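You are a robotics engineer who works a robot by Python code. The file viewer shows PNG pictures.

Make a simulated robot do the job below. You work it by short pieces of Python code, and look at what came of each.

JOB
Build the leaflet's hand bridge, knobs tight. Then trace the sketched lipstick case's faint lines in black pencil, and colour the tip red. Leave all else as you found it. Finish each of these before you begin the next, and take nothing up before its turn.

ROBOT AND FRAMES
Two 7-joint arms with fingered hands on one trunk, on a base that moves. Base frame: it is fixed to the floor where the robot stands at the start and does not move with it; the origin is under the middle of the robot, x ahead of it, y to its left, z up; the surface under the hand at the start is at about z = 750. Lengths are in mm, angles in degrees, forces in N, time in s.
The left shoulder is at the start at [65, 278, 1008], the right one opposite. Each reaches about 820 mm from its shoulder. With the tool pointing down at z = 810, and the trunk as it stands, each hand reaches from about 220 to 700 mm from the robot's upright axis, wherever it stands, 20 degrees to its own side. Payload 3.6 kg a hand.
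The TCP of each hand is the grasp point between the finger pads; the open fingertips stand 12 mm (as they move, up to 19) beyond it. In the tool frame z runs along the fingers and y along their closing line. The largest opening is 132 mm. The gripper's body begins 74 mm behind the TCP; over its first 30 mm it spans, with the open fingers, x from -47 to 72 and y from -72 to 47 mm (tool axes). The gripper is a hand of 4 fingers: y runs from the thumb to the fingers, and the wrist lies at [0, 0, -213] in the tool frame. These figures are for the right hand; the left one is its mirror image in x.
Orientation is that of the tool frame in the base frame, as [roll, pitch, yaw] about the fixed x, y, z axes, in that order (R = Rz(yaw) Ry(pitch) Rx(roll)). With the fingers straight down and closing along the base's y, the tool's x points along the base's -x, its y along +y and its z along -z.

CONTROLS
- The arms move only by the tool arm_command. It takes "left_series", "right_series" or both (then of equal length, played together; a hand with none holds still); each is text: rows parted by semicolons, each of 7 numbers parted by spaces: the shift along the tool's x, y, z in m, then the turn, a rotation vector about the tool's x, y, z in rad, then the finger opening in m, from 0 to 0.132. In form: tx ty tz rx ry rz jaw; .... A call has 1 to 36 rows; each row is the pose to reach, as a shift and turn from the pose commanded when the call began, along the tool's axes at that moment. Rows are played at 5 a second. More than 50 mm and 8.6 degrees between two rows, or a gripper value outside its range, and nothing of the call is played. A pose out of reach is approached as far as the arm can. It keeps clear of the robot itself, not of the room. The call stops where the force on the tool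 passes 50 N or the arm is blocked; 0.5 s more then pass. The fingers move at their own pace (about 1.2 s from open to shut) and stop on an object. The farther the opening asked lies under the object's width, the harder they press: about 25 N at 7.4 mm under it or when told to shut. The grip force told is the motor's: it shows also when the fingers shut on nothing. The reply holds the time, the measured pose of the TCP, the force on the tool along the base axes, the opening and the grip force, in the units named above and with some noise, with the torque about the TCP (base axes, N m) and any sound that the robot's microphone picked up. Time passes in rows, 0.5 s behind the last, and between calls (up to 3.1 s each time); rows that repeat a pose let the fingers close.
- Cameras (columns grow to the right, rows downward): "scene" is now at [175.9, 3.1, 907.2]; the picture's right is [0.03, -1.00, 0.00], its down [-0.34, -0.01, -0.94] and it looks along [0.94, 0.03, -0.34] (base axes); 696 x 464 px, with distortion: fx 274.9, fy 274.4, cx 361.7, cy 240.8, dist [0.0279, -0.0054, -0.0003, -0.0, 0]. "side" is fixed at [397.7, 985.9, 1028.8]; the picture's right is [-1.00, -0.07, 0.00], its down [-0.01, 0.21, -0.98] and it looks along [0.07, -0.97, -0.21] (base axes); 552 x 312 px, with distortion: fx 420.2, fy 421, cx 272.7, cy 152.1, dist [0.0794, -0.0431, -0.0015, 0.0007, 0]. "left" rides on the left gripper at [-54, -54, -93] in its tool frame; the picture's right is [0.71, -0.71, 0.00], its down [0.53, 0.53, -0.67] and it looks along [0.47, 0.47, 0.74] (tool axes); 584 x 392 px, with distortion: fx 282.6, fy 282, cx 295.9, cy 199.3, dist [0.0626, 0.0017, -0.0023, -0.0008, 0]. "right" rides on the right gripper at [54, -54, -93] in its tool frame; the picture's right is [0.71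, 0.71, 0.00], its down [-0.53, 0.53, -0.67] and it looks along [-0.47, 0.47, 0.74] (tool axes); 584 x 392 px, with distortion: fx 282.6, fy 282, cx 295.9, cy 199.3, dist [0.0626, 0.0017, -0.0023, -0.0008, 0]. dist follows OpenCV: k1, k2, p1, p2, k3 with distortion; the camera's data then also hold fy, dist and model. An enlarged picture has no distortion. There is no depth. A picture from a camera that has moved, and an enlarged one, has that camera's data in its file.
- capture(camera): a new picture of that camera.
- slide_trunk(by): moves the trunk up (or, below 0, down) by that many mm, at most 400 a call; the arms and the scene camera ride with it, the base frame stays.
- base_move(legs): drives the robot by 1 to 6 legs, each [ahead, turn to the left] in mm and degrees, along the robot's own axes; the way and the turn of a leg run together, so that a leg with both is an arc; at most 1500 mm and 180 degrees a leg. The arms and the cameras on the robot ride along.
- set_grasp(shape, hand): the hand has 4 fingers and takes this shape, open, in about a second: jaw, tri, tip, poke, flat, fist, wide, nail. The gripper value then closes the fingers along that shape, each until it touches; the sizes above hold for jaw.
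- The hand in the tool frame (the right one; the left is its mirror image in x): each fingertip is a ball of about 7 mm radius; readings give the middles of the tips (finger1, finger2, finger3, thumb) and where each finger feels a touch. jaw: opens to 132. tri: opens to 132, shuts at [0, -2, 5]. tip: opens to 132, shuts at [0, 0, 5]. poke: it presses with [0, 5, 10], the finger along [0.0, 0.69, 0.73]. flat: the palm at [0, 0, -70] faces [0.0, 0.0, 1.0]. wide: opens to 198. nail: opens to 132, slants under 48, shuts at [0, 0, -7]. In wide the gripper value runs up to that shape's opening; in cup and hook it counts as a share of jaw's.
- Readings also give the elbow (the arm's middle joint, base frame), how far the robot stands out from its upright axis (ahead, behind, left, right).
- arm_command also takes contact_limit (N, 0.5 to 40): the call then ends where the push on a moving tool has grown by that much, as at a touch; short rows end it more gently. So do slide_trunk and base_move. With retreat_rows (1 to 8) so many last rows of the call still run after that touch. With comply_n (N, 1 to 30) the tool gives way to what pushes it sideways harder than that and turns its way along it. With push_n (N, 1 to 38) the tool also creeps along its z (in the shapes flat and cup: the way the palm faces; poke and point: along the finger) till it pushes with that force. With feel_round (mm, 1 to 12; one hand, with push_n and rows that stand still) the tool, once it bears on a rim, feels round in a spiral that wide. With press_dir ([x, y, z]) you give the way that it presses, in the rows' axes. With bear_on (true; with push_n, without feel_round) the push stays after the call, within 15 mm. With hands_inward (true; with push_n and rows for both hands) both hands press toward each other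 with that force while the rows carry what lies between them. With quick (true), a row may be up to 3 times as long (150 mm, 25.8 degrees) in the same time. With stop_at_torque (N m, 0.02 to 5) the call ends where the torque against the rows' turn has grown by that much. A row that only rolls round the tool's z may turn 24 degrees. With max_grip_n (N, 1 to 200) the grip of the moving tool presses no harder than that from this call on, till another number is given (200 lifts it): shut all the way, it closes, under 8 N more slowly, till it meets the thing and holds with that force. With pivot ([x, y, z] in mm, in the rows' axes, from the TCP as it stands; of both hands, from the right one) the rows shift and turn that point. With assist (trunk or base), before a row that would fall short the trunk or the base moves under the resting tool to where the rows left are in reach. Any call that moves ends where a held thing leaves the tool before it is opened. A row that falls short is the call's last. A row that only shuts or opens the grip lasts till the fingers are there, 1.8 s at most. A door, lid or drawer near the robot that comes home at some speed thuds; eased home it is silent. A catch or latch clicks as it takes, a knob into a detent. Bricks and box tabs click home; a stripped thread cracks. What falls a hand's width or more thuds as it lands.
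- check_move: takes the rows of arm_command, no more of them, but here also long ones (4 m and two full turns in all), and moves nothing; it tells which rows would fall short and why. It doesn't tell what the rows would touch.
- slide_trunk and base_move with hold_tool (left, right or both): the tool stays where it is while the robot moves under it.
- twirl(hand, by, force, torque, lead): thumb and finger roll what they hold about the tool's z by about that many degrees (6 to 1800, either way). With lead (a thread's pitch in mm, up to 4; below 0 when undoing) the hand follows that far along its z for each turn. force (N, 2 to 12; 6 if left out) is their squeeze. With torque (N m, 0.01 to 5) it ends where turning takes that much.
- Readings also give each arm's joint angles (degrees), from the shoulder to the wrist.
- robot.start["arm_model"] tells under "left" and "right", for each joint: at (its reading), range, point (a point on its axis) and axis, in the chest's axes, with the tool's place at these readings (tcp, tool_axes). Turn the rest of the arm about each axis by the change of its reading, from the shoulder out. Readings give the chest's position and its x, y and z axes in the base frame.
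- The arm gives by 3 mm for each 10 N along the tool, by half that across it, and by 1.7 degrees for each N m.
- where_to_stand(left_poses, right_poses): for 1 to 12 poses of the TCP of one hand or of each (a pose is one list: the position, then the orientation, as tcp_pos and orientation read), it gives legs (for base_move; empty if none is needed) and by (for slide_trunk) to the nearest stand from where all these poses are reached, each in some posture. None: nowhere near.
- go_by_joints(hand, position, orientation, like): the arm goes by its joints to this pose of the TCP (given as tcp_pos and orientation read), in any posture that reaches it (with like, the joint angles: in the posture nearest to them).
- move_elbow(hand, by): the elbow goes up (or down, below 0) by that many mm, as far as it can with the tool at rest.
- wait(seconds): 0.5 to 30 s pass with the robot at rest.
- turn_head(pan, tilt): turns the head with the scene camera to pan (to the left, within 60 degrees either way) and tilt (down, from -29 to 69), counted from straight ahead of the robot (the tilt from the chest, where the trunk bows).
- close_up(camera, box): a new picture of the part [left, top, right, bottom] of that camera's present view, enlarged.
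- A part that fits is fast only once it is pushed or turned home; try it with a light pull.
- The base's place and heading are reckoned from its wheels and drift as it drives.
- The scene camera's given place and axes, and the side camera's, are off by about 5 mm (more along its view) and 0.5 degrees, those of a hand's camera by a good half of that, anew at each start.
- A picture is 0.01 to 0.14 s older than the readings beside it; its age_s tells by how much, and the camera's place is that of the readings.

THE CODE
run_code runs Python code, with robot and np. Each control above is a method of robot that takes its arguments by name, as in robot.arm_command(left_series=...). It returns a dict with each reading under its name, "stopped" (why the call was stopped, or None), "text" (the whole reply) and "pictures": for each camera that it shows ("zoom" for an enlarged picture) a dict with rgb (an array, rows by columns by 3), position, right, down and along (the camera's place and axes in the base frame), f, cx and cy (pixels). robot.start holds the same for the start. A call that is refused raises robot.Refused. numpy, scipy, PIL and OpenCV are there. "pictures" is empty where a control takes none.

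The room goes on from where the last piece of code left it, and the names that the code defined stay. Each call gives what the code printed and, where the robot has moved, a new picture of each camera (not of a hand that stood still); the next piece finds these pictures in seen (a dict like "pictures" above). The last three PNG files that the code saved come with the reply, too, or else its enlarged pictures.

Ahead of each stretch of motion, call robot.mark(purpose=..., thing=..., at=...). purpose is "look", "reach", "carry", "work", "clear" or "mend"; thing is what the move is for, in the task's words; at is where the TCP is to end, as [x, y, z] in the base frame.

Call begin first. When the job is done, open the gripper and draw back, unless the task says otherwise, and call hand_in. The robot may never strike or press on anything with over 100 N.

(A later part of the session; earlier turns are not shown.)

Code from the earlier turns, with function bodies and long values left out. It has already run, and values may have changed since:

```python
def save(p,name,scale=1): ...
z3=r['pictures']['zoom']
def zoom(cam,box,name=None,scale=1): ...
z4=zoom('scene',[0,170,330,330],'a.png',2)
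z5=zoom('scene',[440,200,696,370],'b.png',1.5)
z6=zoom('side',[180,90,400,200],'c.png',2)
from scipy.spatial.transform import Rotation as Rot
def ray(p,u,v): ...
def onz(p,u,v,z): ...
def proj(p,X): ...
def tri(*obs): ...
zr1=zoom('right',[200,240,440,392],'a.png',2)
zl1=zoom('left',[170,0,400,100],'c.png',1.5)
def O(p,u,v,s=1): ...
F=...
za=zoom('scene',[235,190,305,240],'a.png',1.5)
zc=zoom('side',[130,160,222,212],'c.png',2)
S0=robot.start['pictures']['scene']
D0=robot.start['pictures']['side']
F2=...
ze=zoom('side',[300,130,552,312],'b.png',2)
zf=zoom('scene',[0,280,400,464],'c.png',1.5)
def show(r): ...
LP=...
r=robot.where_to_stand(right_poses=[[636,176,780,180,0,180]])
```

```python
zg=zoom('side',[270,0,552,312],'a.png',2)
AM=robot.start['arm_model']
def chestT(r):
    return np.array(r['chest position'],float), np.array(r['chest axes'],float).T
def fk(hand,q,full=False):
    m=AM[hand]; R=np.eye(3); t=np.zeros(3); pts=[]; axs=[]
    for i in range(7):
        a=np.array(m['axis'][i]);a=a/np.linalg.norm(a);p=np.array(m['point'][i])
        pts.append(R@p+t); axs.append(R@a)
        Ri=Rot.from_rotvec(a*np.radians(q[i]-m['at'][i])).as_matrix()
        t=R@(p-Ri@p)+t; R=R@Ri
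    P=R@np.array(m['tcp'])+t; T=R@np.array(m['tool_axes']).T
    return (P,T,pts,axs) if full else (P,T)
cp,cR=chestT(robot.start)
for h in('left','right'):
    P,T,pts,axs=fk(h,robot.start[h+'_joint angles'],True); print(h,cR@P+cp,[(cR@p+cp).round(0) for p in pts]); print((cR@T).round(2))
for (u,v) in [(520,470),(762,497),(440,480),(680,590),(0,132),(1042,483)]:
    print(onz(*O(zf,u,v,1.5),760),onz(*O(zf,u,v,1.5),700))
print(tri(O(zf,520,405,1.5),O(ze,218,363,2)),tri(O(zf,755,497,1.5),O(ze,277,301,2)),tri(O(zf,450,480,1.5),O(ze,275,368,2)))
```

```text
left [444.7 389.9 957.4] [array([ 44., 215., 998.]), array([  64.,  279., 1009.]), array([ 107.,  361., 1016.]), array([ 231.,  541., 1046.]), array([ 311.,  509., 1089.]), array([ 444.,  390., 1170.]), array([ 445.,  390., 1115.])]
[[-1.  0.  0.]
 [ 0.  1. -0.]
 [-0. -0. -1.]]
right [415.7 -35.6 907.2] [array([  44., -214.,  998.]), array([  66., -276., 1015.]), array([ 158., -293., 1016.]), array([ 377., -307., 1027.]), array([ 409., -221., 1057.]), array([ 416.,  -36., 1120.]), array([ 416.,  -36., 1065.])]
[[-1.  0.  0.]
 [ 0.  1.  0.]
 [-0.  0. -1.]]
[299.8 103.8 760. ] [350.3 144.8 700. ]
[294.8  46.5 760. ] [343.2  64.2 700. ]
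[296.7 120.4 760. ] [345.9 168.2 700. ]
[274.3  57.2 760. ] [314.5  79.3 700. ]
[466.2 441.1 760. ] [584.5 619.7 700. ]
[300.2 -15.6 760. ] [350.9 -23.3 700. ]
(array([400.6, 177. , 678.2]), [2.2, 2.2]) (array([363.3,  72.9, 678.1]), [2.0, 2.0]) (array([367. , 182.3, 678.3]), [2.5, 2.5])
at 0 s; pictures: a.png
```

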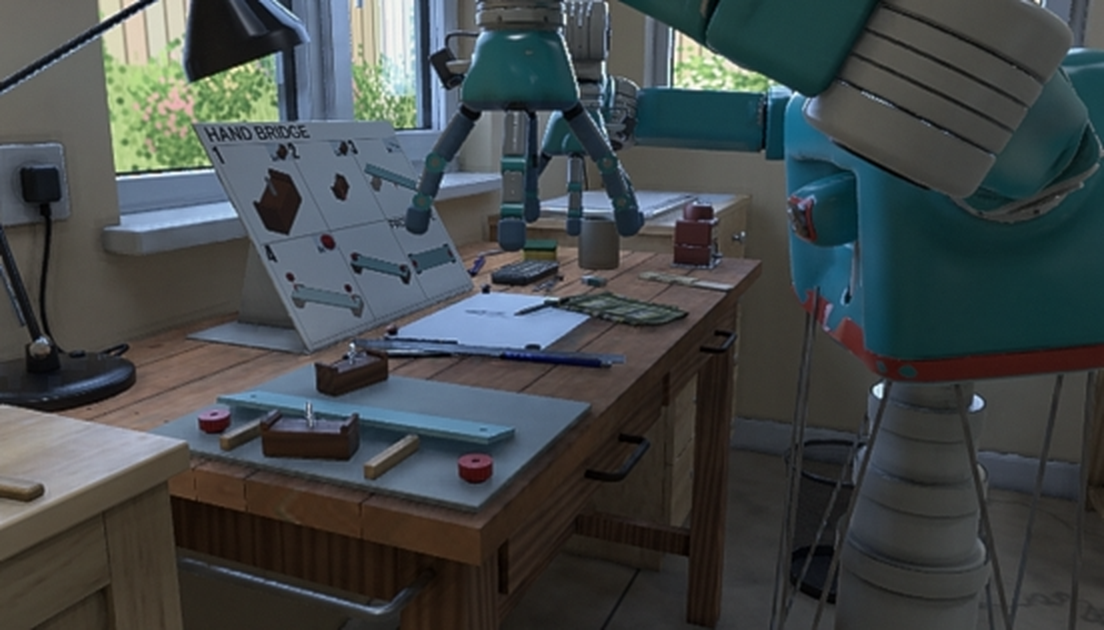

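```python
from scipy.optimize import least_squares
def RPY(o): return Rot.from_euler('xyz',o,degrees=True).as_matrix()
def Rdown(psi): return RPY([180,0,psi])
state=dict(robot.start)
def upd(r):
    for k,v in r.items():
        if k not in('pictures','text'): state[k]=v
    return r
def pose(h): return np.array(state[h+'_tcp_pos'],float),RPY(state[h+'_orientation'])
def rowstr(P0,R0_,P,R,jaw):
    t=R0_.T@(np.array(P,float)-P0)/1000; w=Rot.from_matrix(R0_.T@R).as_rotvec()
    return ' '.join('%.5f'%x for x in (*t,*w,jaw/1000))
def chk(h,poses,shift=(0,0,0),jaw=80):
    P0,R0_=pose(h)
    s='; '.join(rowstr(P0,R0_,np.array(P,float)-np.array(shift),R,jaw) for P,R in poses)
    return robot.check_move(**{h+'_series':s})['text']
sh=(105,0,0)
print(chk('left',[([636,176,850],Rdown(237)),([636,176,786],Rdown(237)),([682,167,786],Rdown(250)),([682,167,850],Rdown(250))],sh))
print(chk('left',[([721,307,850],Rdown(200)),([721,307,780],Rdown(200)),([721,307,850],Rdown(200)),([682,167,850],Rdown(200))],sh))
print(chk('left',[([620,353,786],Rdown(170)),([456,247,850],Rdown(250)),([456,247,786],Rdown(250)),([482,392,780],Rdown(200))],sh))
```

```text
every row is in reach
left fingertips at the last pose, as now bent (base frame): [[602.0, 236.0, 847.0], [509.0, 192.0, 847.0], [552.0, 99.0, 847.0], [646.0, 142.0, 847.0]]
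every row is in reach
left fingertips at the last pose, as now bent (base frame): [[646.0, 192.0, 848.0], [552.0, 236.0, 847.0], [509.0, 142.0, 847.0], [602.0, 99.0, 847.0]]
every row is in reach
left fingertips at the last pose, as now bent (base frame): [[446.0, 417.0, 777.0], [353.0, 461.0, 777.0], [309.0, 367.0, 776.0], [403.0, 323.0, 777.0]]
at 0 s; pictures: scene, side
```

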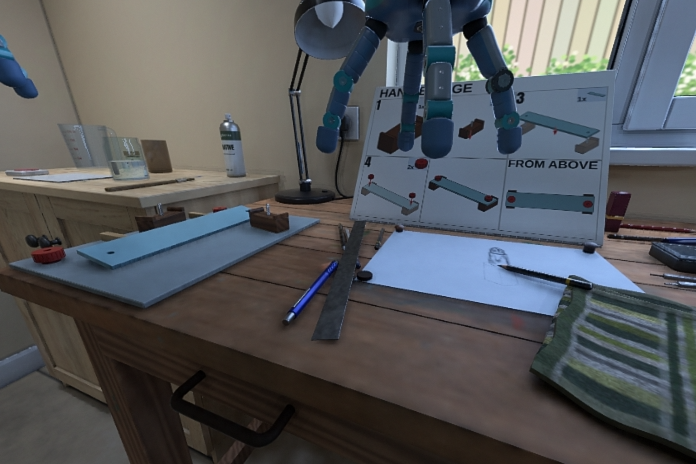

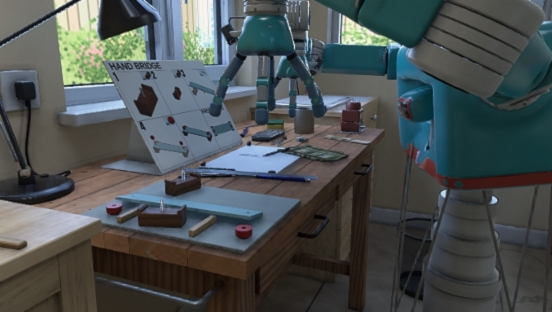

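```python
zh=zoom('scene',[250,0,400,220],'a.png',1.5)
zi=zoom('side',[0,0,180,210],'b.png',2)
print('leaflet TL',tri((S0,377,86),(D0,97,61)),'TR',tri((S0,617,71),(D0,196,60)),'BL',tri((S0,350,219),(D0,153,175)),'BR',tri((S0,605,246),(D0,237,144)))
print('shade',tri((S0,330,25),(D0,124,28)))
print('lamp base',tri((S0,305,193),(D0,32,185)))
def Rz_dir(zdir,ydir):
    z=np.array(zdir,float);z/=np.linalg.norm(z);y=np.array(ydir,float);y-=z*(y@z);y/=np.linalg.norm(y);return np.stack([np.cross(y,z),y,z],1)
def tilted(psi,az,t):
    a=np.radians(az); return Rot.from_rotvec(np.radians(t)*np.array([np.sin(a),-np.cos(a),0])).as_matrix()@Rdown(psi)
print(tilted(180,60,40)[:,2]*100)
for t in (20,30,40):
    print(t,chk('right',[([520,100,880],tilted(180,60,t)),([569,207,800],tilted(180,60,t))],sh,0))
```

```text
leaflet TL (array([ 881.6,   -8.9, 1023.7]), [1.1, 1.1]) TR (array([ 751.3, -423.7, 1023.1]), [3.1, 3.1]) BL (array([745.6,  45.3, 757.4]), [5.1, 5.1]) BR (array([ 611.4, -376.7,  750.8]), [4.3, 4.3])
shade (array([ 772.7,   78.7, 1096.1]), [5.5, 5.5])
lamp base (array([943.6, 186.2, 774.7]), [2.1, 2.1])
[ 32.1  55.7 -76.6]
20 right hand would fall short: row 2 (row 2: the arm would meet the robot's body; short by 16.0 mm and 0.0 degrees; the last pose is in reach with the trunk moved by -200.0 mm; with assist the robot looks for a place from which the rows are in reach)
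right fingertips at the last pose, as now bent (base frame): [[394.0, 212.0, 784.0], [463.0, 278.0, 818.0], [536.0, 208.0, 809.0], [467.0, 140.0, 775.0]]
30 every row is in reach
right fingertips at the last pose, as now bent (base frame): [[396.0, 215.0, 779.0], [461.0, 275.0, 828.0], [535.0, 206.0, 815.0], [469.0, 145.0, 765.0]]
40 every row is in reach
right fingertips at the last pose, as now bent (base frame): [[398.0, 218.0, 774.0], [459.0, 270.0, 837.0], [533.0, 204.0, 820.0], [473.0, 151.0, 756.0]]
at 0 s; pictures: scene, side, a.png, b.png
```

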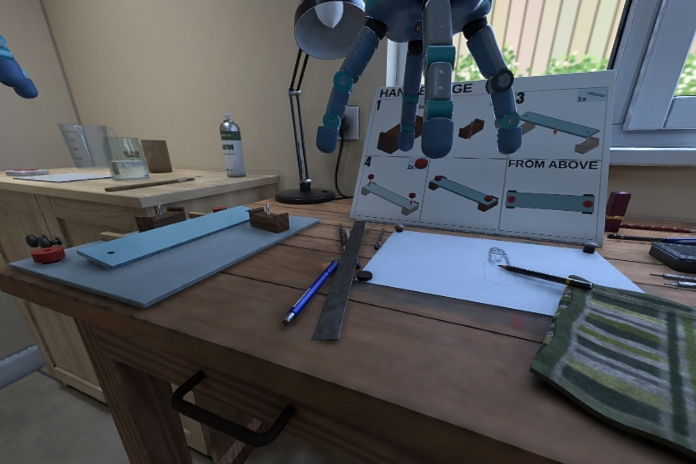

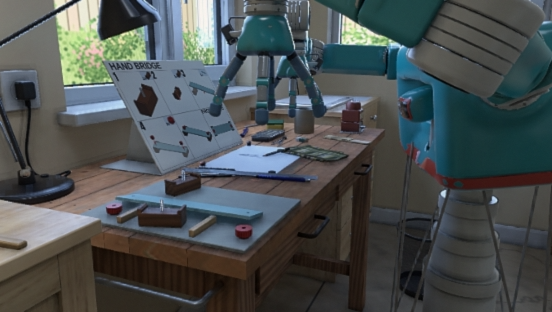

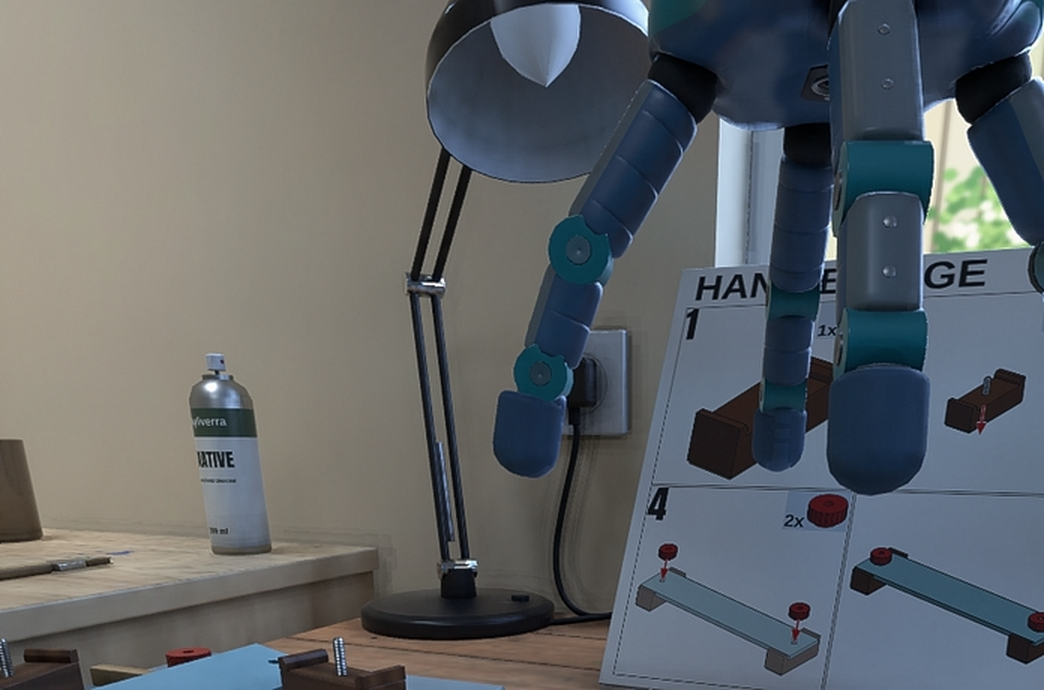

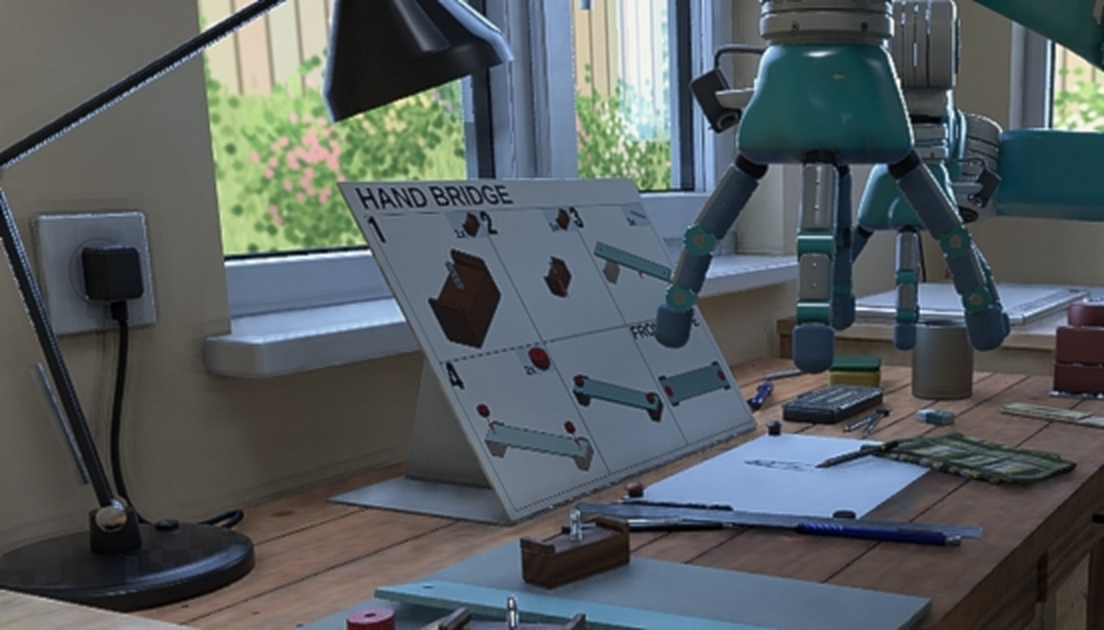

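```python
pts=[O(zh,*p,1.5) for p in [(428,85),(436,135),(470,168),(520,182),(570,178),(596,170),(445,45),(470,20),(510,5)]]+[O(zi,*p,2) for p in [(333,121),(365,111),(400,99),(440,85),(470,73),(511,59)]]
def circ(x,n=360):
    c=x[:3];nrm=np.array([x[3],x[4],-1.]);nrm/=np.linalg.norm(nrm);a=np.cross(nrm,[1,0,0]);a/=np.linalg.norm(a);b=np.cross(nrm,a)
    th=np.linspace(0,2*np.pi,n);return c+x[5]*(np.outer(np.cos(th),a)+np.outer(np.sin(th),b))
def res(x):
    C=circ(x,1500);return [np.min(np.linalg.norm(proj(p,C)-[u,v],axis=1)) for p,u,v in pts]+[np.min(np.linalg.norm(proj(zi,C)-np.array(q)/2,axis=1))*0 for q in [(333,121)]]+[proj(zi,C)[:,0].min()-331/2,proj(zi,C)[:,0].max()-512/2]
s=least_squares(res,[773,79,1096,-.4,-.3,75],diff_step=1e-3);print(s.x.round(2).tolist(),np.round(s.fun,1))
print(circ(s.x,13))
zj=zoom('side',[200,0,440,136],'a.png',2)
```

```text
[762.68, 72.54, 1086.94, -0.35, -0.18, 67.91] [ 0.9  0.3  0.6  0.3  0.   0.3  0.6  1.6  1.2  1.5  0.1  0.6  0.6  0.7
  0.5  0.  -0.8  0.4]
[[ 762.7    5.7 1099.2]
 [ 730.6   16.7 1108.4]
 [ 707.1   42.6 1111.8]
 [ 698.4   76.5 1108.6]
 [ 707.1  109.4 1099.6]
 [ 730.6  132.4 1087.2]
 [ 762.7  139.3 1074.7]
 [ 794.8  128.4 1065.5]
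 [ 818.3  102.5 1062.1]
 [ 826.9   68.6 1065.3]
 [ 818.3   35.7 1074.3]
 [ 794.8   12.7 1086.7]
 [ 762.7    5.7 1099.2]]
at 0 s; pictures: a.png
```

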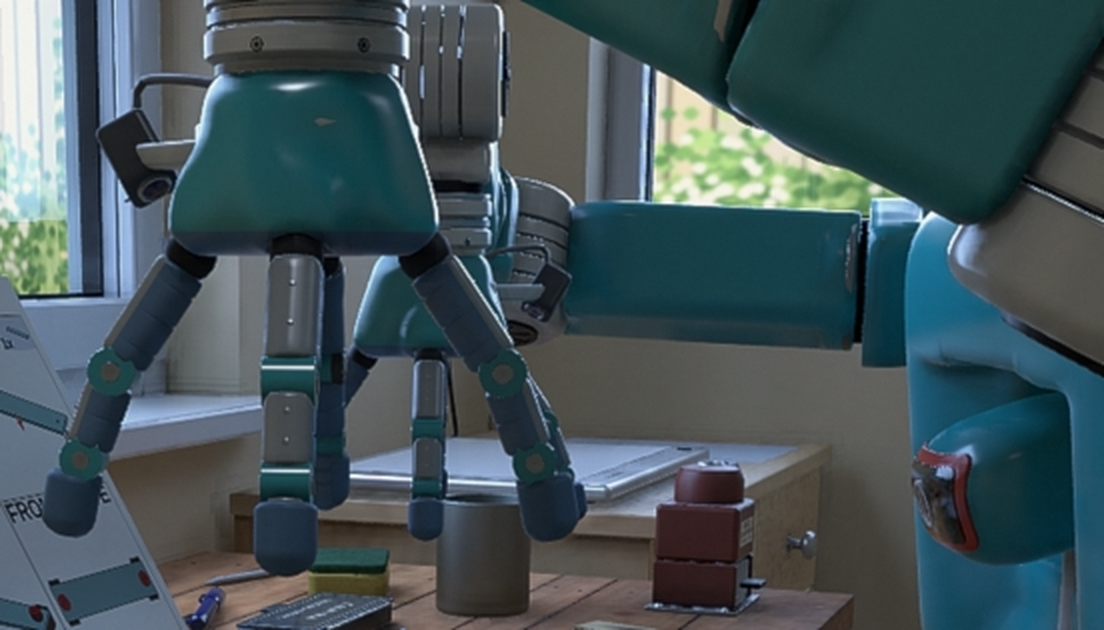

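```python
def brief(r,hands=('left','right')):
    out=['t=%.1f stopped=%s'%(r['clock'],r['stopped'])]
    for h in hands:
        if h+'_tcp_pos' in r:
            out.append('%s pos %s ori %s F %s M %s w %s gf %s'%(h,r[h+'_tcp_pos'],r[h+'_orientation'],r[h+'_ft_force'],r[h+'_moment'],r[h+'_gripper_width'],r[h+'_gripper_force']))
    print('\n'.join(out))
robot.mark(purpose='reach',thing='hand bridge parts',at=[550,390,954])
r=upd(robot.base_move(legs=[[105,0]])); print(r['text'])
robot.mark(purpose='look',thing='hand bridge parts',at=[550,390,954])
r=upd(robot.turn_head(pan=36,tilt=22)); print(r['text'])
```

```text
clock: 1.7
left_tcp_pos: [554.1, 388.4, 955.4]
left_orientation: [180.0, -0.3, 179.9]
left_ft_force: [0.0, -0.2, 0.3]
left_moment: [-0.03, 0.04, 0.01]
left_gripper_width: 131.9
left_gripper_force: 0.1
left_shape: jaw
left_fingertips: [[-72.8, 0.8, 5.7], [-0.4, 73.5, 5.2], [73.2, -0.6, 4.8], [0.2, -73.5, 4.7]]
left_joint angles: [73.2, 79.2, -35.6, 100.8, -79.9, 114.4, -48.4]
left_elbow: [340.5, 541.3, 1044.7]
right_tcp_pos: [524.3, -36.2, 903.6]
right_orientation: [-180.0, 0.0, 180.0]
right_ft_force: [0.3, 0.9, -0.3]
right_moment: [-0.01, 0.02, -0.03]
right_gripper_width: 131.9
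right_gripper_force: 0.0
right_shape: jaw
right_fingertips: [[71.9, 0.4, 5.1], [-0.5, 72.4, 5.1], [-72.4, -0.1, 5.7], [-0.6, -72.7, 5.1]]
right_joint angles: [93.3, 29.5, -53.7, 98.3, 93.1, -108.6, -1.9]
right_elbow: [486.1, -307.5, 1027.0]
trunk travel left (down, up): [-275.0, 401.0]
robot x, y, heading: [106.1, 0.9, -0.4]
stands out: [527.0, 257.0, 612.0, 368.0]
chest position: [132.3, -0.9, 997.9]
chest axes: [[0.9932, -0.001, -0.1163], [0.001, 1.0, -0.0001], [0.1163, -0.0001, 0.9932]]
head pan, tilt: [1.8, 19.7]
clock: 3.1
left_tcp_pos: [552.2, 389.8, 954.6]
left_orientation: [180.0, -0.2, 180.0]
left_ft_force: [-0.1, -1.3, -0.3]
left_moment: [0.05, -0.01, -0.01]
left_gripper_width: 131.9
left_gripper_force: 0.1
left_shape: jaw
left_fingertips: [[-72.8, 0.8, 5.7], [-0.4, 73.5, 5.2], [73.2, -0.6, 4.8], [0.2, -73.5, 4.7]]
left_joint angles: [73.2, 79.2, -35.6, 100.8, -79.9, 114.4, -48.4]
left_elbow: [340.5, 541.3, 1044.7]
right_tcp_pos: [523.7, -36.8, 903.7]
right_orientation: [-180.0, 0.0, 180.0]
right_ft_force: [-0.5, 0.6, -0.4]
right_moment: [-0.01, -0.01, 0.03]
right_gripper_width: 131.9
right_gripper_force: 0.0
right_shape: jaw
right_fingertips: [[71.9, 0.4, 5.1], [-0.5, 72.4, 5.1], [-72.4, -0.1, 5.7], [-0.6, -72.7, 5.1]]
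right_joint angles: [93.3, 29.5, -53.7, 98.3, 93.1, -108.6, -1.9]
right_elbow: [482.6, -306.2, 1025.8]
trunk travel left (down, up): [-275.0, 401.0]
robot x, y, heading: [105.8, 0.9, -0.4]
stands out: [527.0, 257.0, 612.0, 368.0]
chest position: [131.8, -0.9, 998.0]
chest axes: [[0.9932, -0.001, -0.1161], [0.001, 1.0, 0.0], [0.1161, -0.0001, 0.9932]]
head pan, tilt: [35.9, 22.1]
at 3 s; pictures: scene, right, left, side
```

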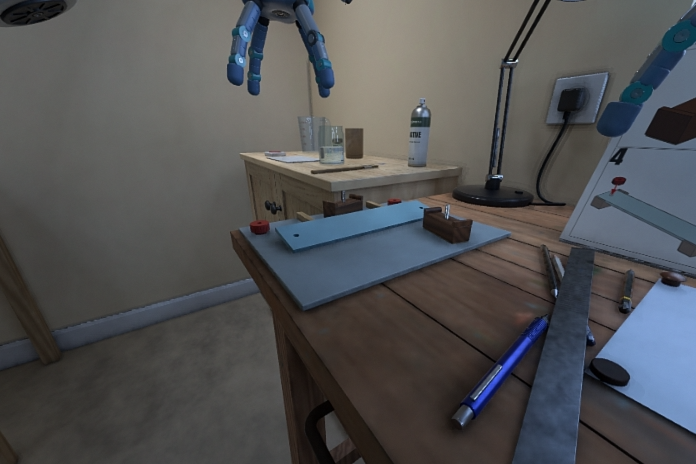

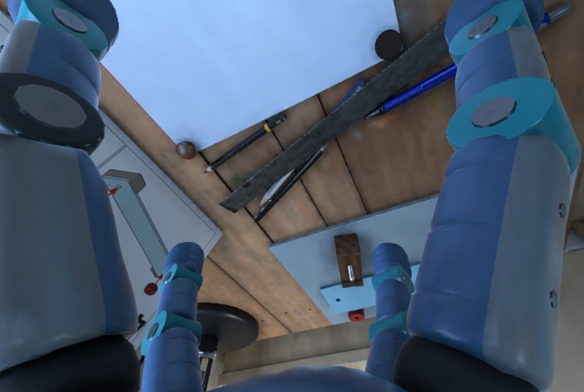

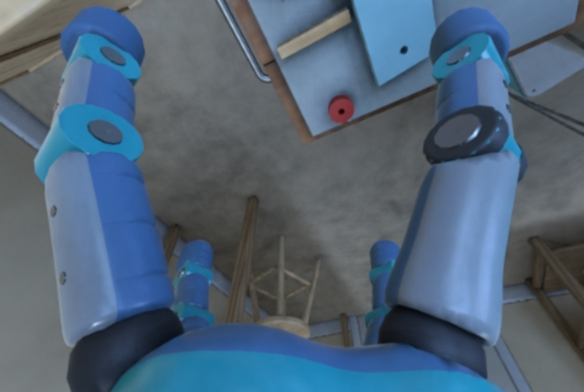

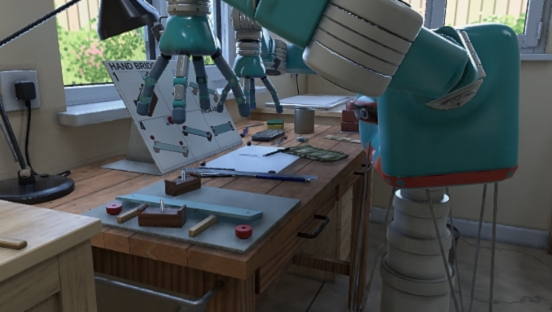

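```python
S1,R1,L1,D1=seen['scene'],seen['right'],seen['left'],seen['side']
s1a=zoom('scene',[225,185,375,285],'a.png',2)
s1b=zoom('scene',[375,175,525,275],'b.png',2)
l1a=zoom('left',[235,0,445,150],'c.png',2)
for i in range(4):
    r=robot.capture(camera='left'); print({k:v for k,v in r.items() if k in('left_tcp_pos','left_orientation','clock')}, r['pictures']['left']['position'], r['pictures']['left']['along'].tolist())
```

```text
{} [ 606.1  334.6 1046.6] [-0.4744, 0.4718, -0.7432]
{} [ 606.1  334.6 1046.6] [-0.4744, 0.4718, -0.7432]
{} [ 606.1  334.6 1046.6] [-0.4744, 0.4718, -0.7432]
{} [ 606.1  334.6 1046.6] [-0.4744, 0.4718, -0.7432]
at 3 s; pictures: a.png, b.png, c.png
```

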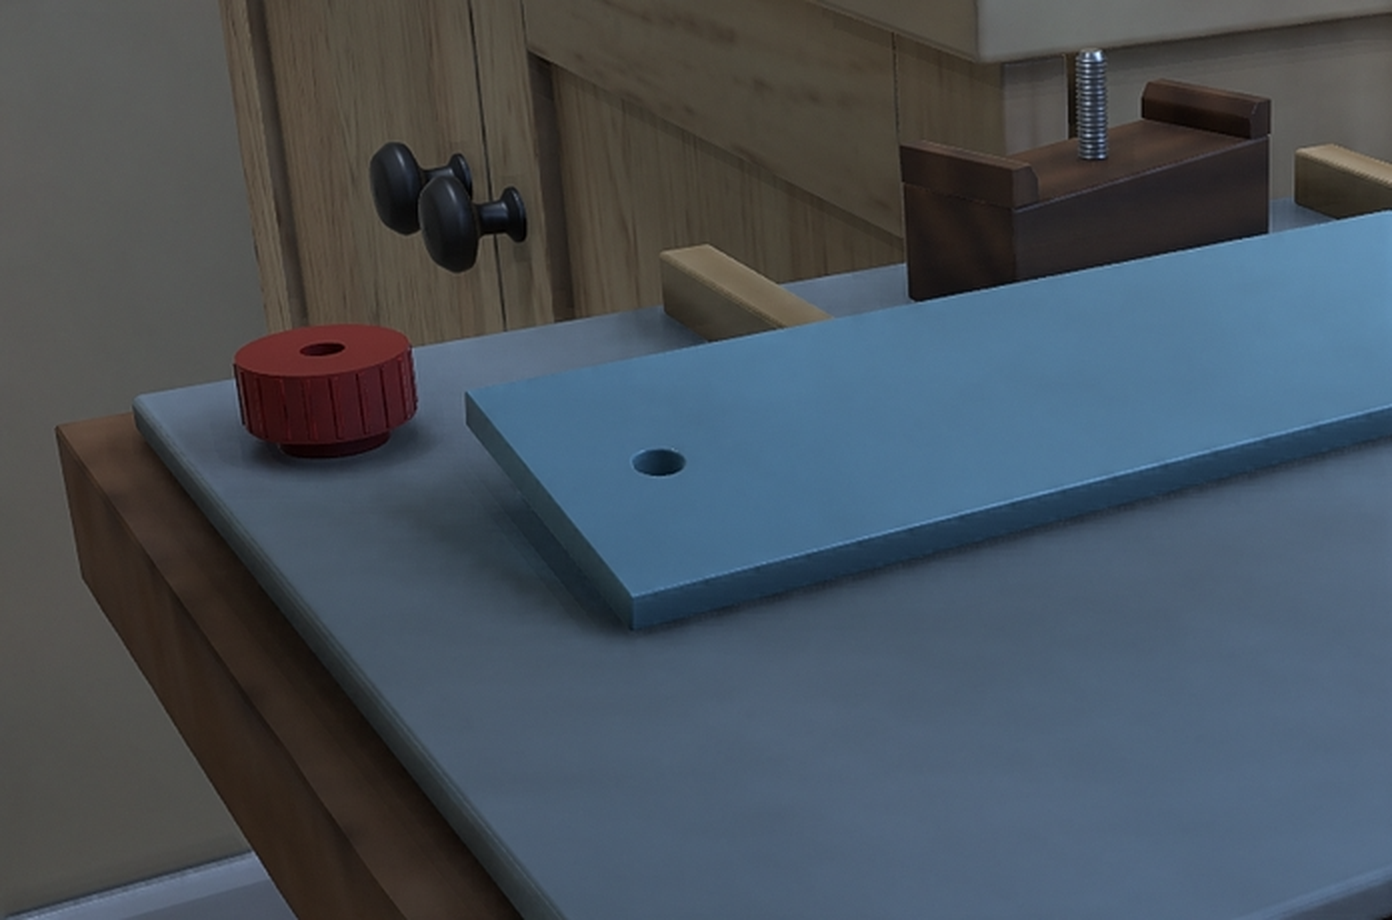

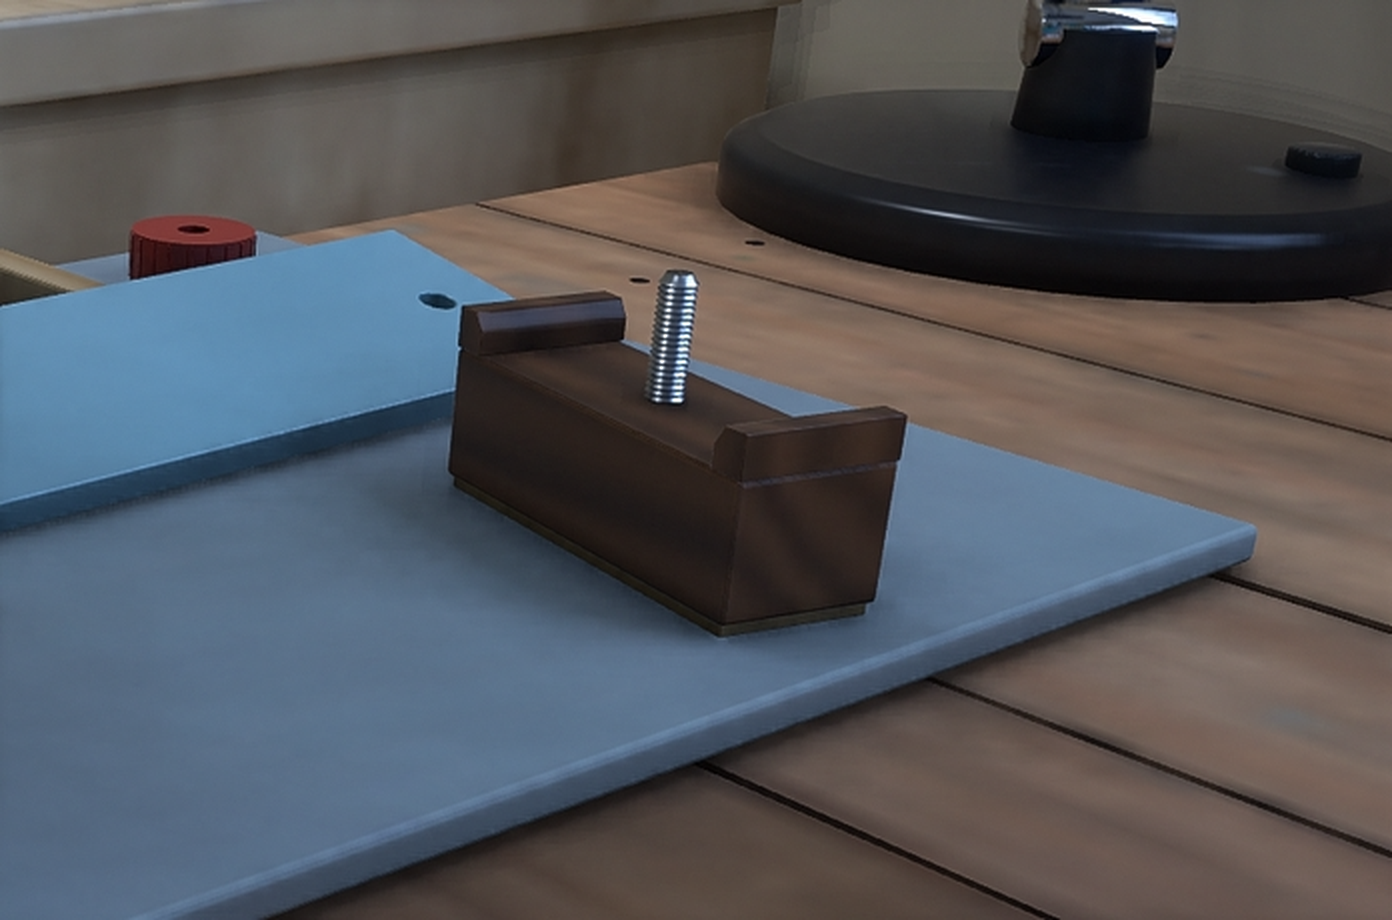

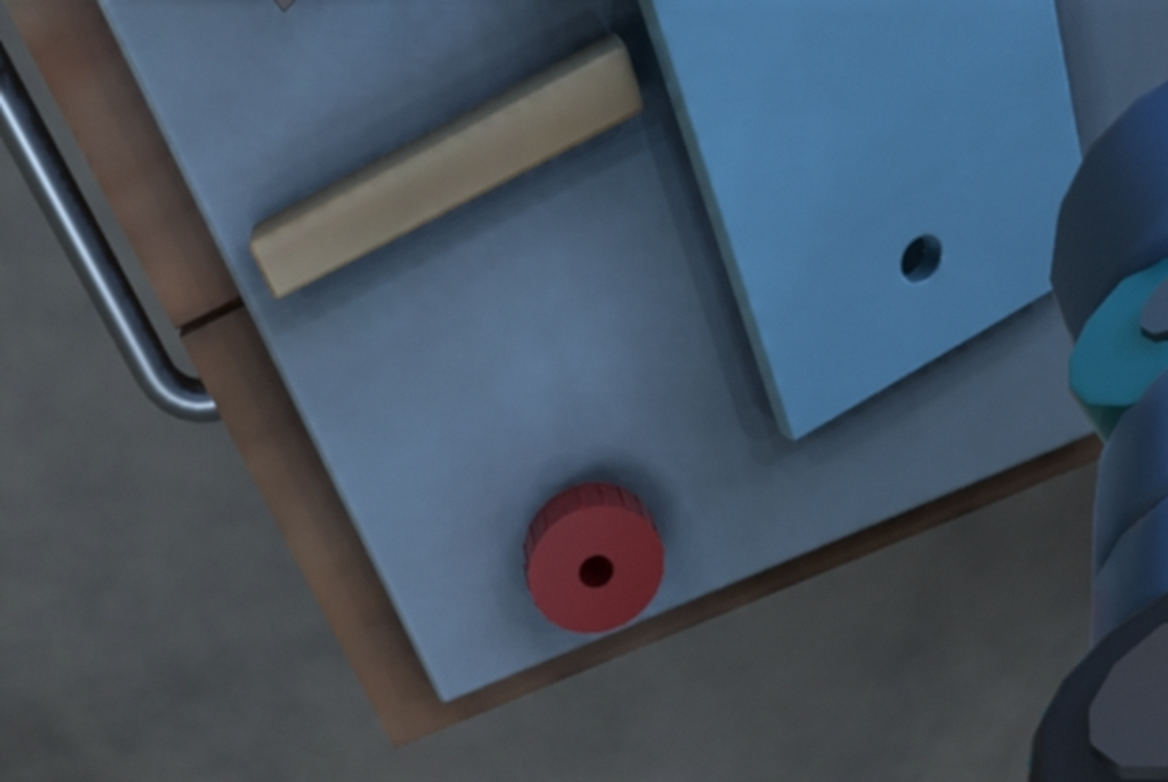

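```python
r1a=zoom('right',[260,215,400,335],'a.png',2)
d1a=zoom('side',[80,180,200,248],'b.png',2)
d1b=zoom('side',[185,190,305,258],'c.png',2)
```

```text
at 3 s; pictures: a.png, b.png, c.png
```

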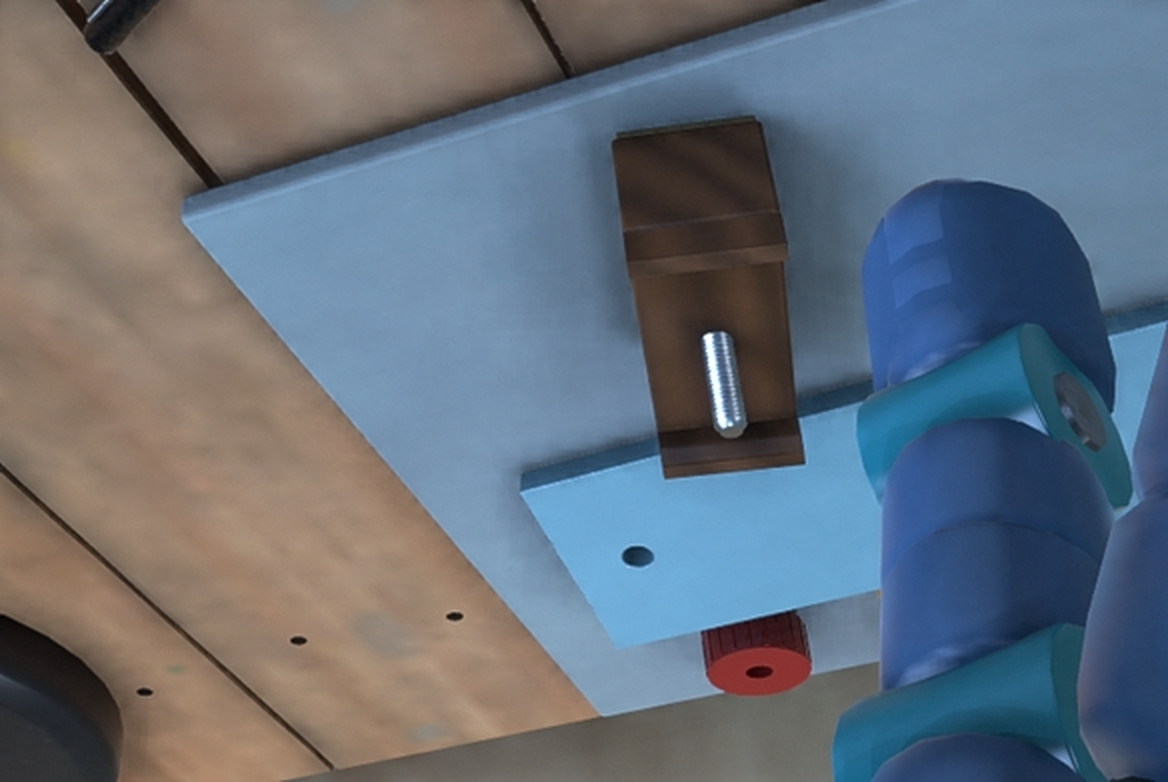

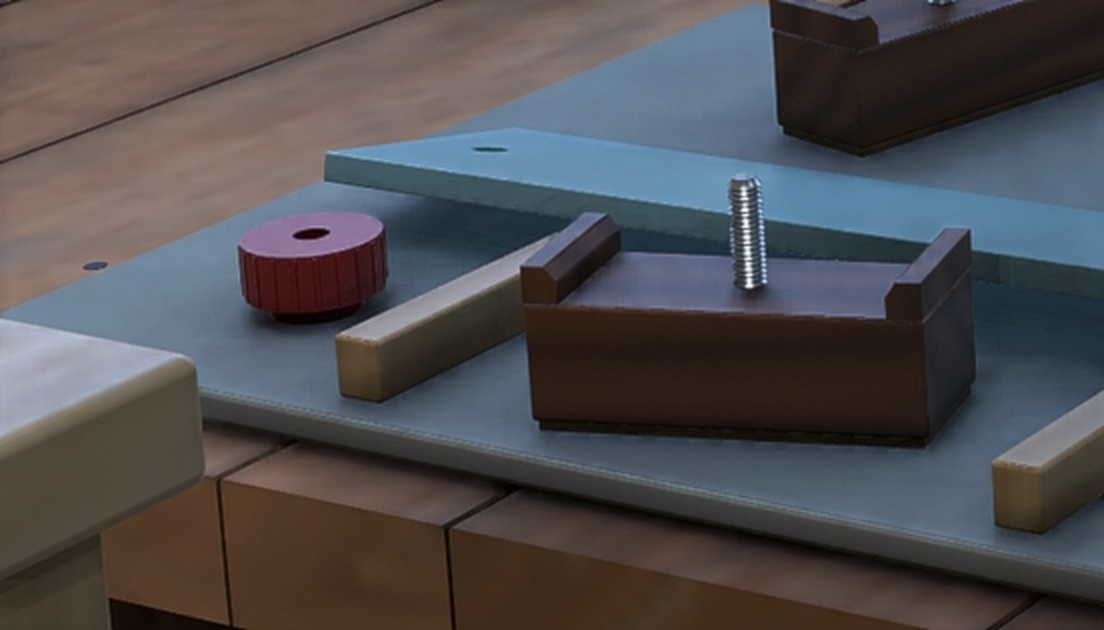

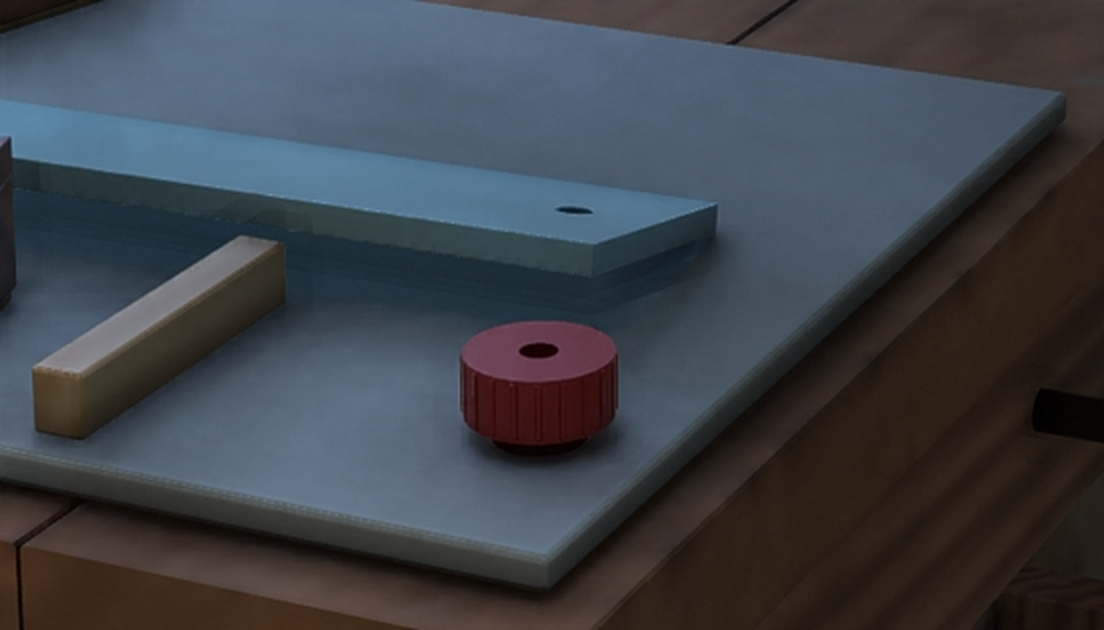

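```python
OBS=[]   # (point name, cam, view id, picture, u, v)
def ob(cam,view,p,s,**pts):
    for k,(u,v) in pts.items():
        _,uu,vv=O(p,u,v,s); OBS.append((k,cam,view,p,uu,vv))
ob('scene','S1',s1a,2,pNL=(467,392),pNR=(634,597),pNRb=(633,629),hN=(659,462),kN=(322,349),Btop=(1092,51),mNL=(135,398),dNL=(56,427),bat1a=(660,252),bat1b=(709,245),B1=(901,145),B2=(1270,98))
ob('scene','S1',s1b,2,pFL=(392,230),hF=(437,301),kF=(194,229),Atop=(680,273),mFR=(1254,525),A_Ln=(462,306),A_Lf=(606,291),A_Rn=(745,434),A_Rf=(907,414),A_bRn=(722,636),A_bLn=(455,486),n1=(640,281),n2=(755,243))
ob('left','L1',l1a,2,pNL=(795,437),hN=(921,258),kN=(596,571),mNL=(446,700),dNL=(397,746),bat1a=(278,297))
ob('right','R1',r1a,2,pFL=(620,647),pFR=(522,489),hF=(638,556),kF=(759,672),Atop=(732,430),mFR=(185,218),mFL=(601,716),A_Ln=(805,463),A_Lf=(665,477),A_Rn=(787,243),A_Rf=(628,262),n1=(454,617),n2=(298,641),n3=(145,692))
ob('side','D',d1a,2,pFL=(326,152),pFR=(510,127),hF=(488,149),kF=(310,234),Btop=(744,176),A_bLn=(862,155),n1=(95,266),B1=(921,281))
ob('side','D',d1b,2,pNL=(595,244),pNR=(718,204),pNRb=(717,237),hN=(574,210),kN=(538,350),mNL=(548,558),mNR=(1064,93),bat1a=(82,375),bat1b=(33,369))
ob('side','D',zc,2,Atop=(630,128),A_Ln=(524,255),A_Lf=(411,236),A_Rn=(847,170),A_bRn=(846,343),mFR=(385,245))
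ob('scene','S0',z4,2,mNL=(37,517),mNR=(592,688),mFR=(1347,325),Atop=(1120,258),Btop=(659,260),hN=(455,470),hF=(1033,290),kN=(196,459),kF=(915,277),pNL=(315,461),pNR=(462,528),pFL=(1008,266))
ob('right','R0',zr1,2,Atop=(440,372),hF=(435,429),kF=(532,500),mFR=(105,220),mFL=(447,520),pFR=(356,386),pFL=(431,486),n1=(338,458),n2=(235,472),n3=(136,504))
ob('left','L0',zl1,1.5,kN=(348,91),mNL=(259,243),dNL=(236,295))
EPOCH={'S0':0,'R0':0,'L0':0}
CAL={c:np.zeros(6) for c in('scene','side','left','right')}
VIEW={}
def fixcam(p,c,v=np.zeros(6),e=None):
    Rm=np.stack([p['right'],p['down'],p['along']],1).astype(float)
    U,_,Vt=np.linalg.svd(Rm);Rm=U@Vt
    pos=np.array(p['position'],float)+Rm@c[:3]+v[:3]
    Rm=Rot.from_rotvec(np.radians(v[3:])).as_matrix()@Rm@Rot.from_rotvec(np.radians(c[3:])).as_matrix()
    if e is not None:
        Re=Rot.from_euler('z',e[2],degrees=True).as_matrix(); pos=Re@pos+[e[0],e[1],0]; Rm=Re@Rm
    q={k:p[k] for k in p if k not in('position','right','down','along')}
    q.update(position=pos,right=Rm[:,0],down=Rm[:,1],along=Rm[:,2]); return q
PTS={}
def bundle(OBS,extra=None,verbose=True):
    global CAL,VIEW,PTS,EP
    names=sorted({o[0] for o in OBS}); names=[n for n in names if len({o[2] for o in OBS if o[0]==n})>1]
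    obs=[o for o in OBS if o[0] in names]
    views=sorted({o[2] for o in obs}); cams=list(CAL)
    X0=[PTS[n] if n in PTS else tri(*[(o[3],o[4],o[5]) for o in obs if o[0]==n])[0] for n in names]
    x0=np.concatenate([np.ravel(X0)]+[CAL[c] for c in cams]+[VIEW.get(v,np.zeros(6)) for v in views]+[np.zeros(3)])
    n=len(names)*3
    def un(x): return dict(zip(names,x[:n].reshape(-1,3))),dict(zip(cams,x[n:n+24].reshape(-1,6))),dict(zip(views,x[n+24:-3].reshape(-1,6))),x[-3:]
    groups={}
    for o in obs: groups.setdefault(id(o[3]),[]).append(o)
    def f(x,lab=False):
        X,C,V,e=un(x); out=[];L=[]
        for g in groups.values():
            o=g[0]; q=fixcam(o[3],C[o[1]],V[o[2]],e if EPOCH.get(o[2],1)==0 else None)
            uv=proj(q,[X[a[0]] for a in g])-np.array([[a[4],a[5]] for a in g]); out.append((uv/max(0.7,o[3]['f']*0.0008)).ravel()); L+=[(a[0],a[2],d) for a,d in zip(g,uv)]
        if lab: return L
        for c in cams: out.append(C[c]/(np.array([4,4,6,.4,.4,.4]) if c in('scene','side') else np.array([2,2,3,.25,.25,.25])))
        for v in views: out.append(V[v]/(np.array([.01]*6) if v=='D' else np.array([.5,.5,.5,.08,.08,.08])))
        out.append(e/np.array([2,2,.3]))
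        if extra: out.append(np.array(extra(X),float))
        return np.concatenate(out)
    s=least_squares(f,x0,loss='soft_l1',x_scale='jac')
    X,C,V,EP=un(s.x); PTS.update(X); CAL.update(C); VIEW.update(V)
    if verbose:
        print('cost',round(s.cost,1),'epoch',EP.round(2).tolist())
        for c in cams: print(c,C[c].round(2).tolist())
        print({v:V[v].round(2).tolist() for v in views})
        print('big',[(a,b,d.round(1).tolist()) for a,b,d in f(s.x,True) if np.linalg.norm(d)>2.2])
    return X
def ex1(X): return [(X['mNL'][2]-X['mNR'][2])/.4,(X['mNL'][2]-X['mFR'][2])/.4,(X['mFL'][2]-X['mFR'][2])/.4,(X['kN'][2]-X['kF'][2])/.3,(X['Atop'][2]-X['Btop'][2])/.3]
X=bundle(OBS,ex1)
for k in X: print(k,X[k])
print('L',np.linalg.norm(X['hN']-X['hF']),'W',np.linalg.norm(X['pNL']-X['pNR']),np.linalg.norm(X['pFL']-X['pFR']),'len',np.linalg.norm(X['pNL']-X['pFL']))
```

```text
cost 121.1 epoch [-0.05, -1.62, -0.04]
scene [2.21, 4.85, -0.41, 0.1, 0.25, -0.33]
side [-1.52, 0.91, -2.31, -0.38, 0.24, 0.06]
left [0.66, 0.41, -3.2, -0.14, 0.04, 0.04]
right [1.97, 1.2, 5.84, 0.2, -0.09, -0.23]
{'D': [0.0, 0.0, -0.0, 0.0, 0.0, -0.0], 'L0': [-0.04, -0.21, -0.03, -0.02, 0.01, 0.01], 'L1': [0.03, 0.16, 0.09, 0.03, 0.0, -0.01], 'R0': [-0.06, 0.18, 0.13, -0.02, -0.01, 0.01], 'R1': [0.07, -0.04, -0.15, -0.01, 0.0, 0.0], 'S0': [0.11, -0.06, 0.04, -0.01, -0.01, -0.01], 'S1': [-0.12, -0.05, -0.08, -0.0, -0.0, 0.0]}
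big [('n1', 'S1', [-72.0, 8.4]), ('n2', 'S1', [-1.2, -3.6]), ('n2', 'R1', [0.1, -6.2]), ('pFR', 'D', [1.6, 1.9]), ('n1', 'D', [0.5, -3.4]), ('A_Ln', 'D', [-0.5, 4.1]), ('n2', 'R0', [-8.9, 0.1])]
A_Lf [667.3 196.  789.8]
A_Ln [643.9 211.2 790. ]
A_Rf [627.6 136.2 789.9]
A_Rn [604.6 151.7 789.8]
A_bLn [644.5 209.9 758.9]
A_bRn [606.3 151.5 758.8]
Atop [636.  173.8 802.8]
B1 [586.7 364.2 789.9]
Btop [622.1 348.7 802.9]
bat1a [558.2 398.  770.7]
bat1b [567.2 394.9 770.4]
dNL [471.4 452.7 750.4]
hF [711.8 244.7 770.7]
hN [485.9 317.4 770.7]
kF [722.6 304.9 773.9]
kN [482.8 390.2 773.9]
mFL [787.8 323.7 758. ]
mFR [705.6  97.7 758.1]
mNL [475.8 434.7 758.2]
mNR [395.5 209.8 758.1]
n1 [787.1 263.2 751.9]
n2 [789.2 209.3 773.6]
n3 [872.6 229.8 754.8]
pFL [735.9 266.2 776.8]
pFR [719.1 213.  764. ]
pNL [478.3 349.1 776.4]
pNR [461.4 295.5 764.2]
pNRb [462.  297.1 758.7]
L 237.29378533390894 W 57.544862360193264 57.2142747982475 len 270.5625765470557
at 3 s; pictures: none, as the robot has not moved
```

```python
from scipy.interpolate import BSpline
from scipy.spatial.transform import Slerp
OBS[:]=[o for o in OBS if not (o[0] in('n1','n2','n3')) and not (o[0]=='A_Ln' and o[2]=='D')]
JAW={'left':132.,'right':132.}
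def plan(P0,R0_,j0,wps,v=40.,w=7.5,ease=True,nmin=1):
    """wps: list of (P,R or None,jaw or None); rounded path, returns list of (P,R,jaw)"""
    Ps=[np.array(P0,float)];Rs=[R0_];Js=[j0]
    for P,R,j in wps:
        Ps.append(np.array(P,float));Rs.append(Rs[-1] if R is None else R);Js.append(Js[-1] if j is None else j)
    n=len(Ps)
    # cut corners
    ts=[0.]
    for i in range(1,n-1):
        d0=np.linalg.norm(Ps[i]-Ps[i-1]);d1=np.linalg.norm(Ps[i+1]-Ps[i]);rr=min(.5*d0,.5*d1,35.)
        ts+= [i-rr/max(d0,1e-6),i+rr/max(d1,1e-6)]
    ts.append(n-1.)
    sl=Slerp(np.arange(n),Rot.from_matrix(np.array(Rs)));PA=np.array(Ps)
    lin=lambda t:np.array([np.interp(t,np.arange(n),PA[:,k]) for k in range(3)])
    T=[];Q=[]
    for k in range(len(ts)-1):
        for u in np.linspace(0,1,60,endpoint=False):
            t=ts[k]+(ts[k+1]-ts[k])*u;T.append(t)
            Q.append(lin(t) if k%2==0 else (1-u)**2*lin(ts[k])+2*u*(1-u)*PA[(k+1)//2]+u*u*lin(ts[k+1]))
    T.append(n-1.);Q.append(PA[-1]);T=np.array(T);Q=np.array(Q);RR=sl(np.clip(T,0,n-1))
    ds=np.maximum(np.linalg.norm(np.diff(Q,axis=0),axis=1)/v,np.degrees((RR[:-1].inv()*RR[1:]).magnitude())/w)+1e-9
    S=np.concatenate([[0],np.cumsum(ds)]);N=max(nmin,int(np.ceil(S[-1]-1e-4)))
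    if ease and S[-1]>1.5:
        N=int(np.ceil(S[-1]+1.6-1e-4)); st=np.ones(N);st[0]=.5;st[-1]=.25;st[-2]=min(st[-2],.65)
    else: st=np.ones(N)
    sk=np.cumsum(st)/st.sum()*S[-1];out=[]
    for s_ in sk:
        t=np.interp(s_,S,T);out.append((np.array([np.interp(s_,S,Q[:,k]) for k in range(3)]),sl(min(t,n-1)).as_matrix(),float(np.interp(t,np.arange(n),Js))))
    return out
def series(P0,R0_,rows): return '; '.join(rowstr(P0,R0_,P,R,j) for P,R,j in rows)
LAST={}
def move(h,wps,v=40.,w=7.5,ease=True,hold=0,dry=False,nmin=1,jawnow=None,**kw):
    P0,R0_=pose(h); rows=plan(P0,R0_,JAW[h] if jawnow is None else jawnow,wps,v,w,ease,nmin); rows+= [rows[-1]]*hold
    s=series(P0,R0_,rows)
    if dry: print(len(rows),'rows:',robot.check_move(**{h+'_series':s})['text']); return rows
    r=upd(robot.arm_command(**{h+'_series':s},**kw)); JAW[h]=rows[-1][2]; LAST['r']=r; brief(r,(h,)); return r
def rel(h,d=(0,0,0),jaw=None,rv=(0,0,0),**kw):
    P0,R0_=pose(h); return move(h,[(P0+np.array(d,float),Rot.from_rotvec(np.radians(rv)).as_matrix()@R0_,jaw)],**kw)
robot.mark(purpose='reach',thing='first foot of the hand bridge',at=[636,174,780])
r=upd(robot.set_grasp(shape='tip',hand='left')); print(r['left_fingertips'],r['left_gripper_width'])
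wp=[([630,190,865],Rdown(233),62),([636,174,838],Rdown(236.5),56)]
move('left',wp,dry=True)
r=move('left',wp); print(r['text'])
```

```text
[[-94.0, 0.2, -7.4], [-0.4, 73.5, 5.2], [94.1, -0.3, -6.4], [0.2, -73.5, 4.7]] 131.9
10 rows: every row is in reach
left fingertips at the last pose, as now bent (base frame): [[688.0, 252.0, 846.0], [576.0, 214.0, 834.0], [584.0, 95.0, 846.0], [697.0, 133.0, 834.0]]
t=7.1 stopped=None
left pos [636.5, 173.4, 839.4] ori [-179.9, 0.1, -123.8] F [-0.2, 0.5, 0.3] M [-0.01, 0.0, -0.02] w 56.3 gf 0.0
clock: 7.1
left_tcp_pos: [636.5, 173.4, 839.4]
left_orientation: [-179.9, 0.1, -123.8]
left_ft_force: [-0.2, 0.5, 0.3]
left_moment: [-0.01, 0.0, -0.02]
left_gripper_width: 56.3
left_gripper_force: 0.0
left_shape: tip
left_fingertips: [[-95.8, 0.0, -9.5], [0.0, 33.5, 4.1], [96.9, 0.0, -9.9], [-0.1, -34.8, 4.7]]
left_joint angles: [86.8, 46.6, -63.1, 87.4, -90.5, 97.0, 24.7]
left_elbow: [462.4, 399.2, 1020.0]
right_tcp_pos: [523.7, -36.9, 903.8]
right_orientation: [-180.0, 0.0, 180.0]
right_ft_force: [0.8, -0.4, 0.2]
right_moment: [0.0, -0.01, -0.02]
right_gripper_width: 131.9
right_gripper_force: 0.1
right_shape: jaw
right_fingertips: [[71.9, 0.4, 5.1], [-0.5, 72.4, 5.1], [-72.4, -0.1, 5.7], [-0.6, -72.7, 5.1]]
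right_joint angles: [93.2, 29.7, -54.2, 98.4, 93.1, -108.1, -2.0]
right_elbow: [485.0, -309.4, 1028.4]
left joints allow a turn about the tool's z of: [190.0, -140.0]
trunk travel left (down, up): [-275.0, 401.0]
robot x, y, heading: [105.8, 0.9, -0.4]
stands out: [633.0, 253.0, 471.0, 369.0]
chest position: [131.1, -0.5, 1000.7]
chest axes: [[0.9935, -0.0011, -0.1142], [0.0011, 1.0, 0.0], [0.1142, -0.0001, 0.9935]]
head pan, tilt: [35.9, 22.1]
at 7 s; pictures: scene, left, side
```

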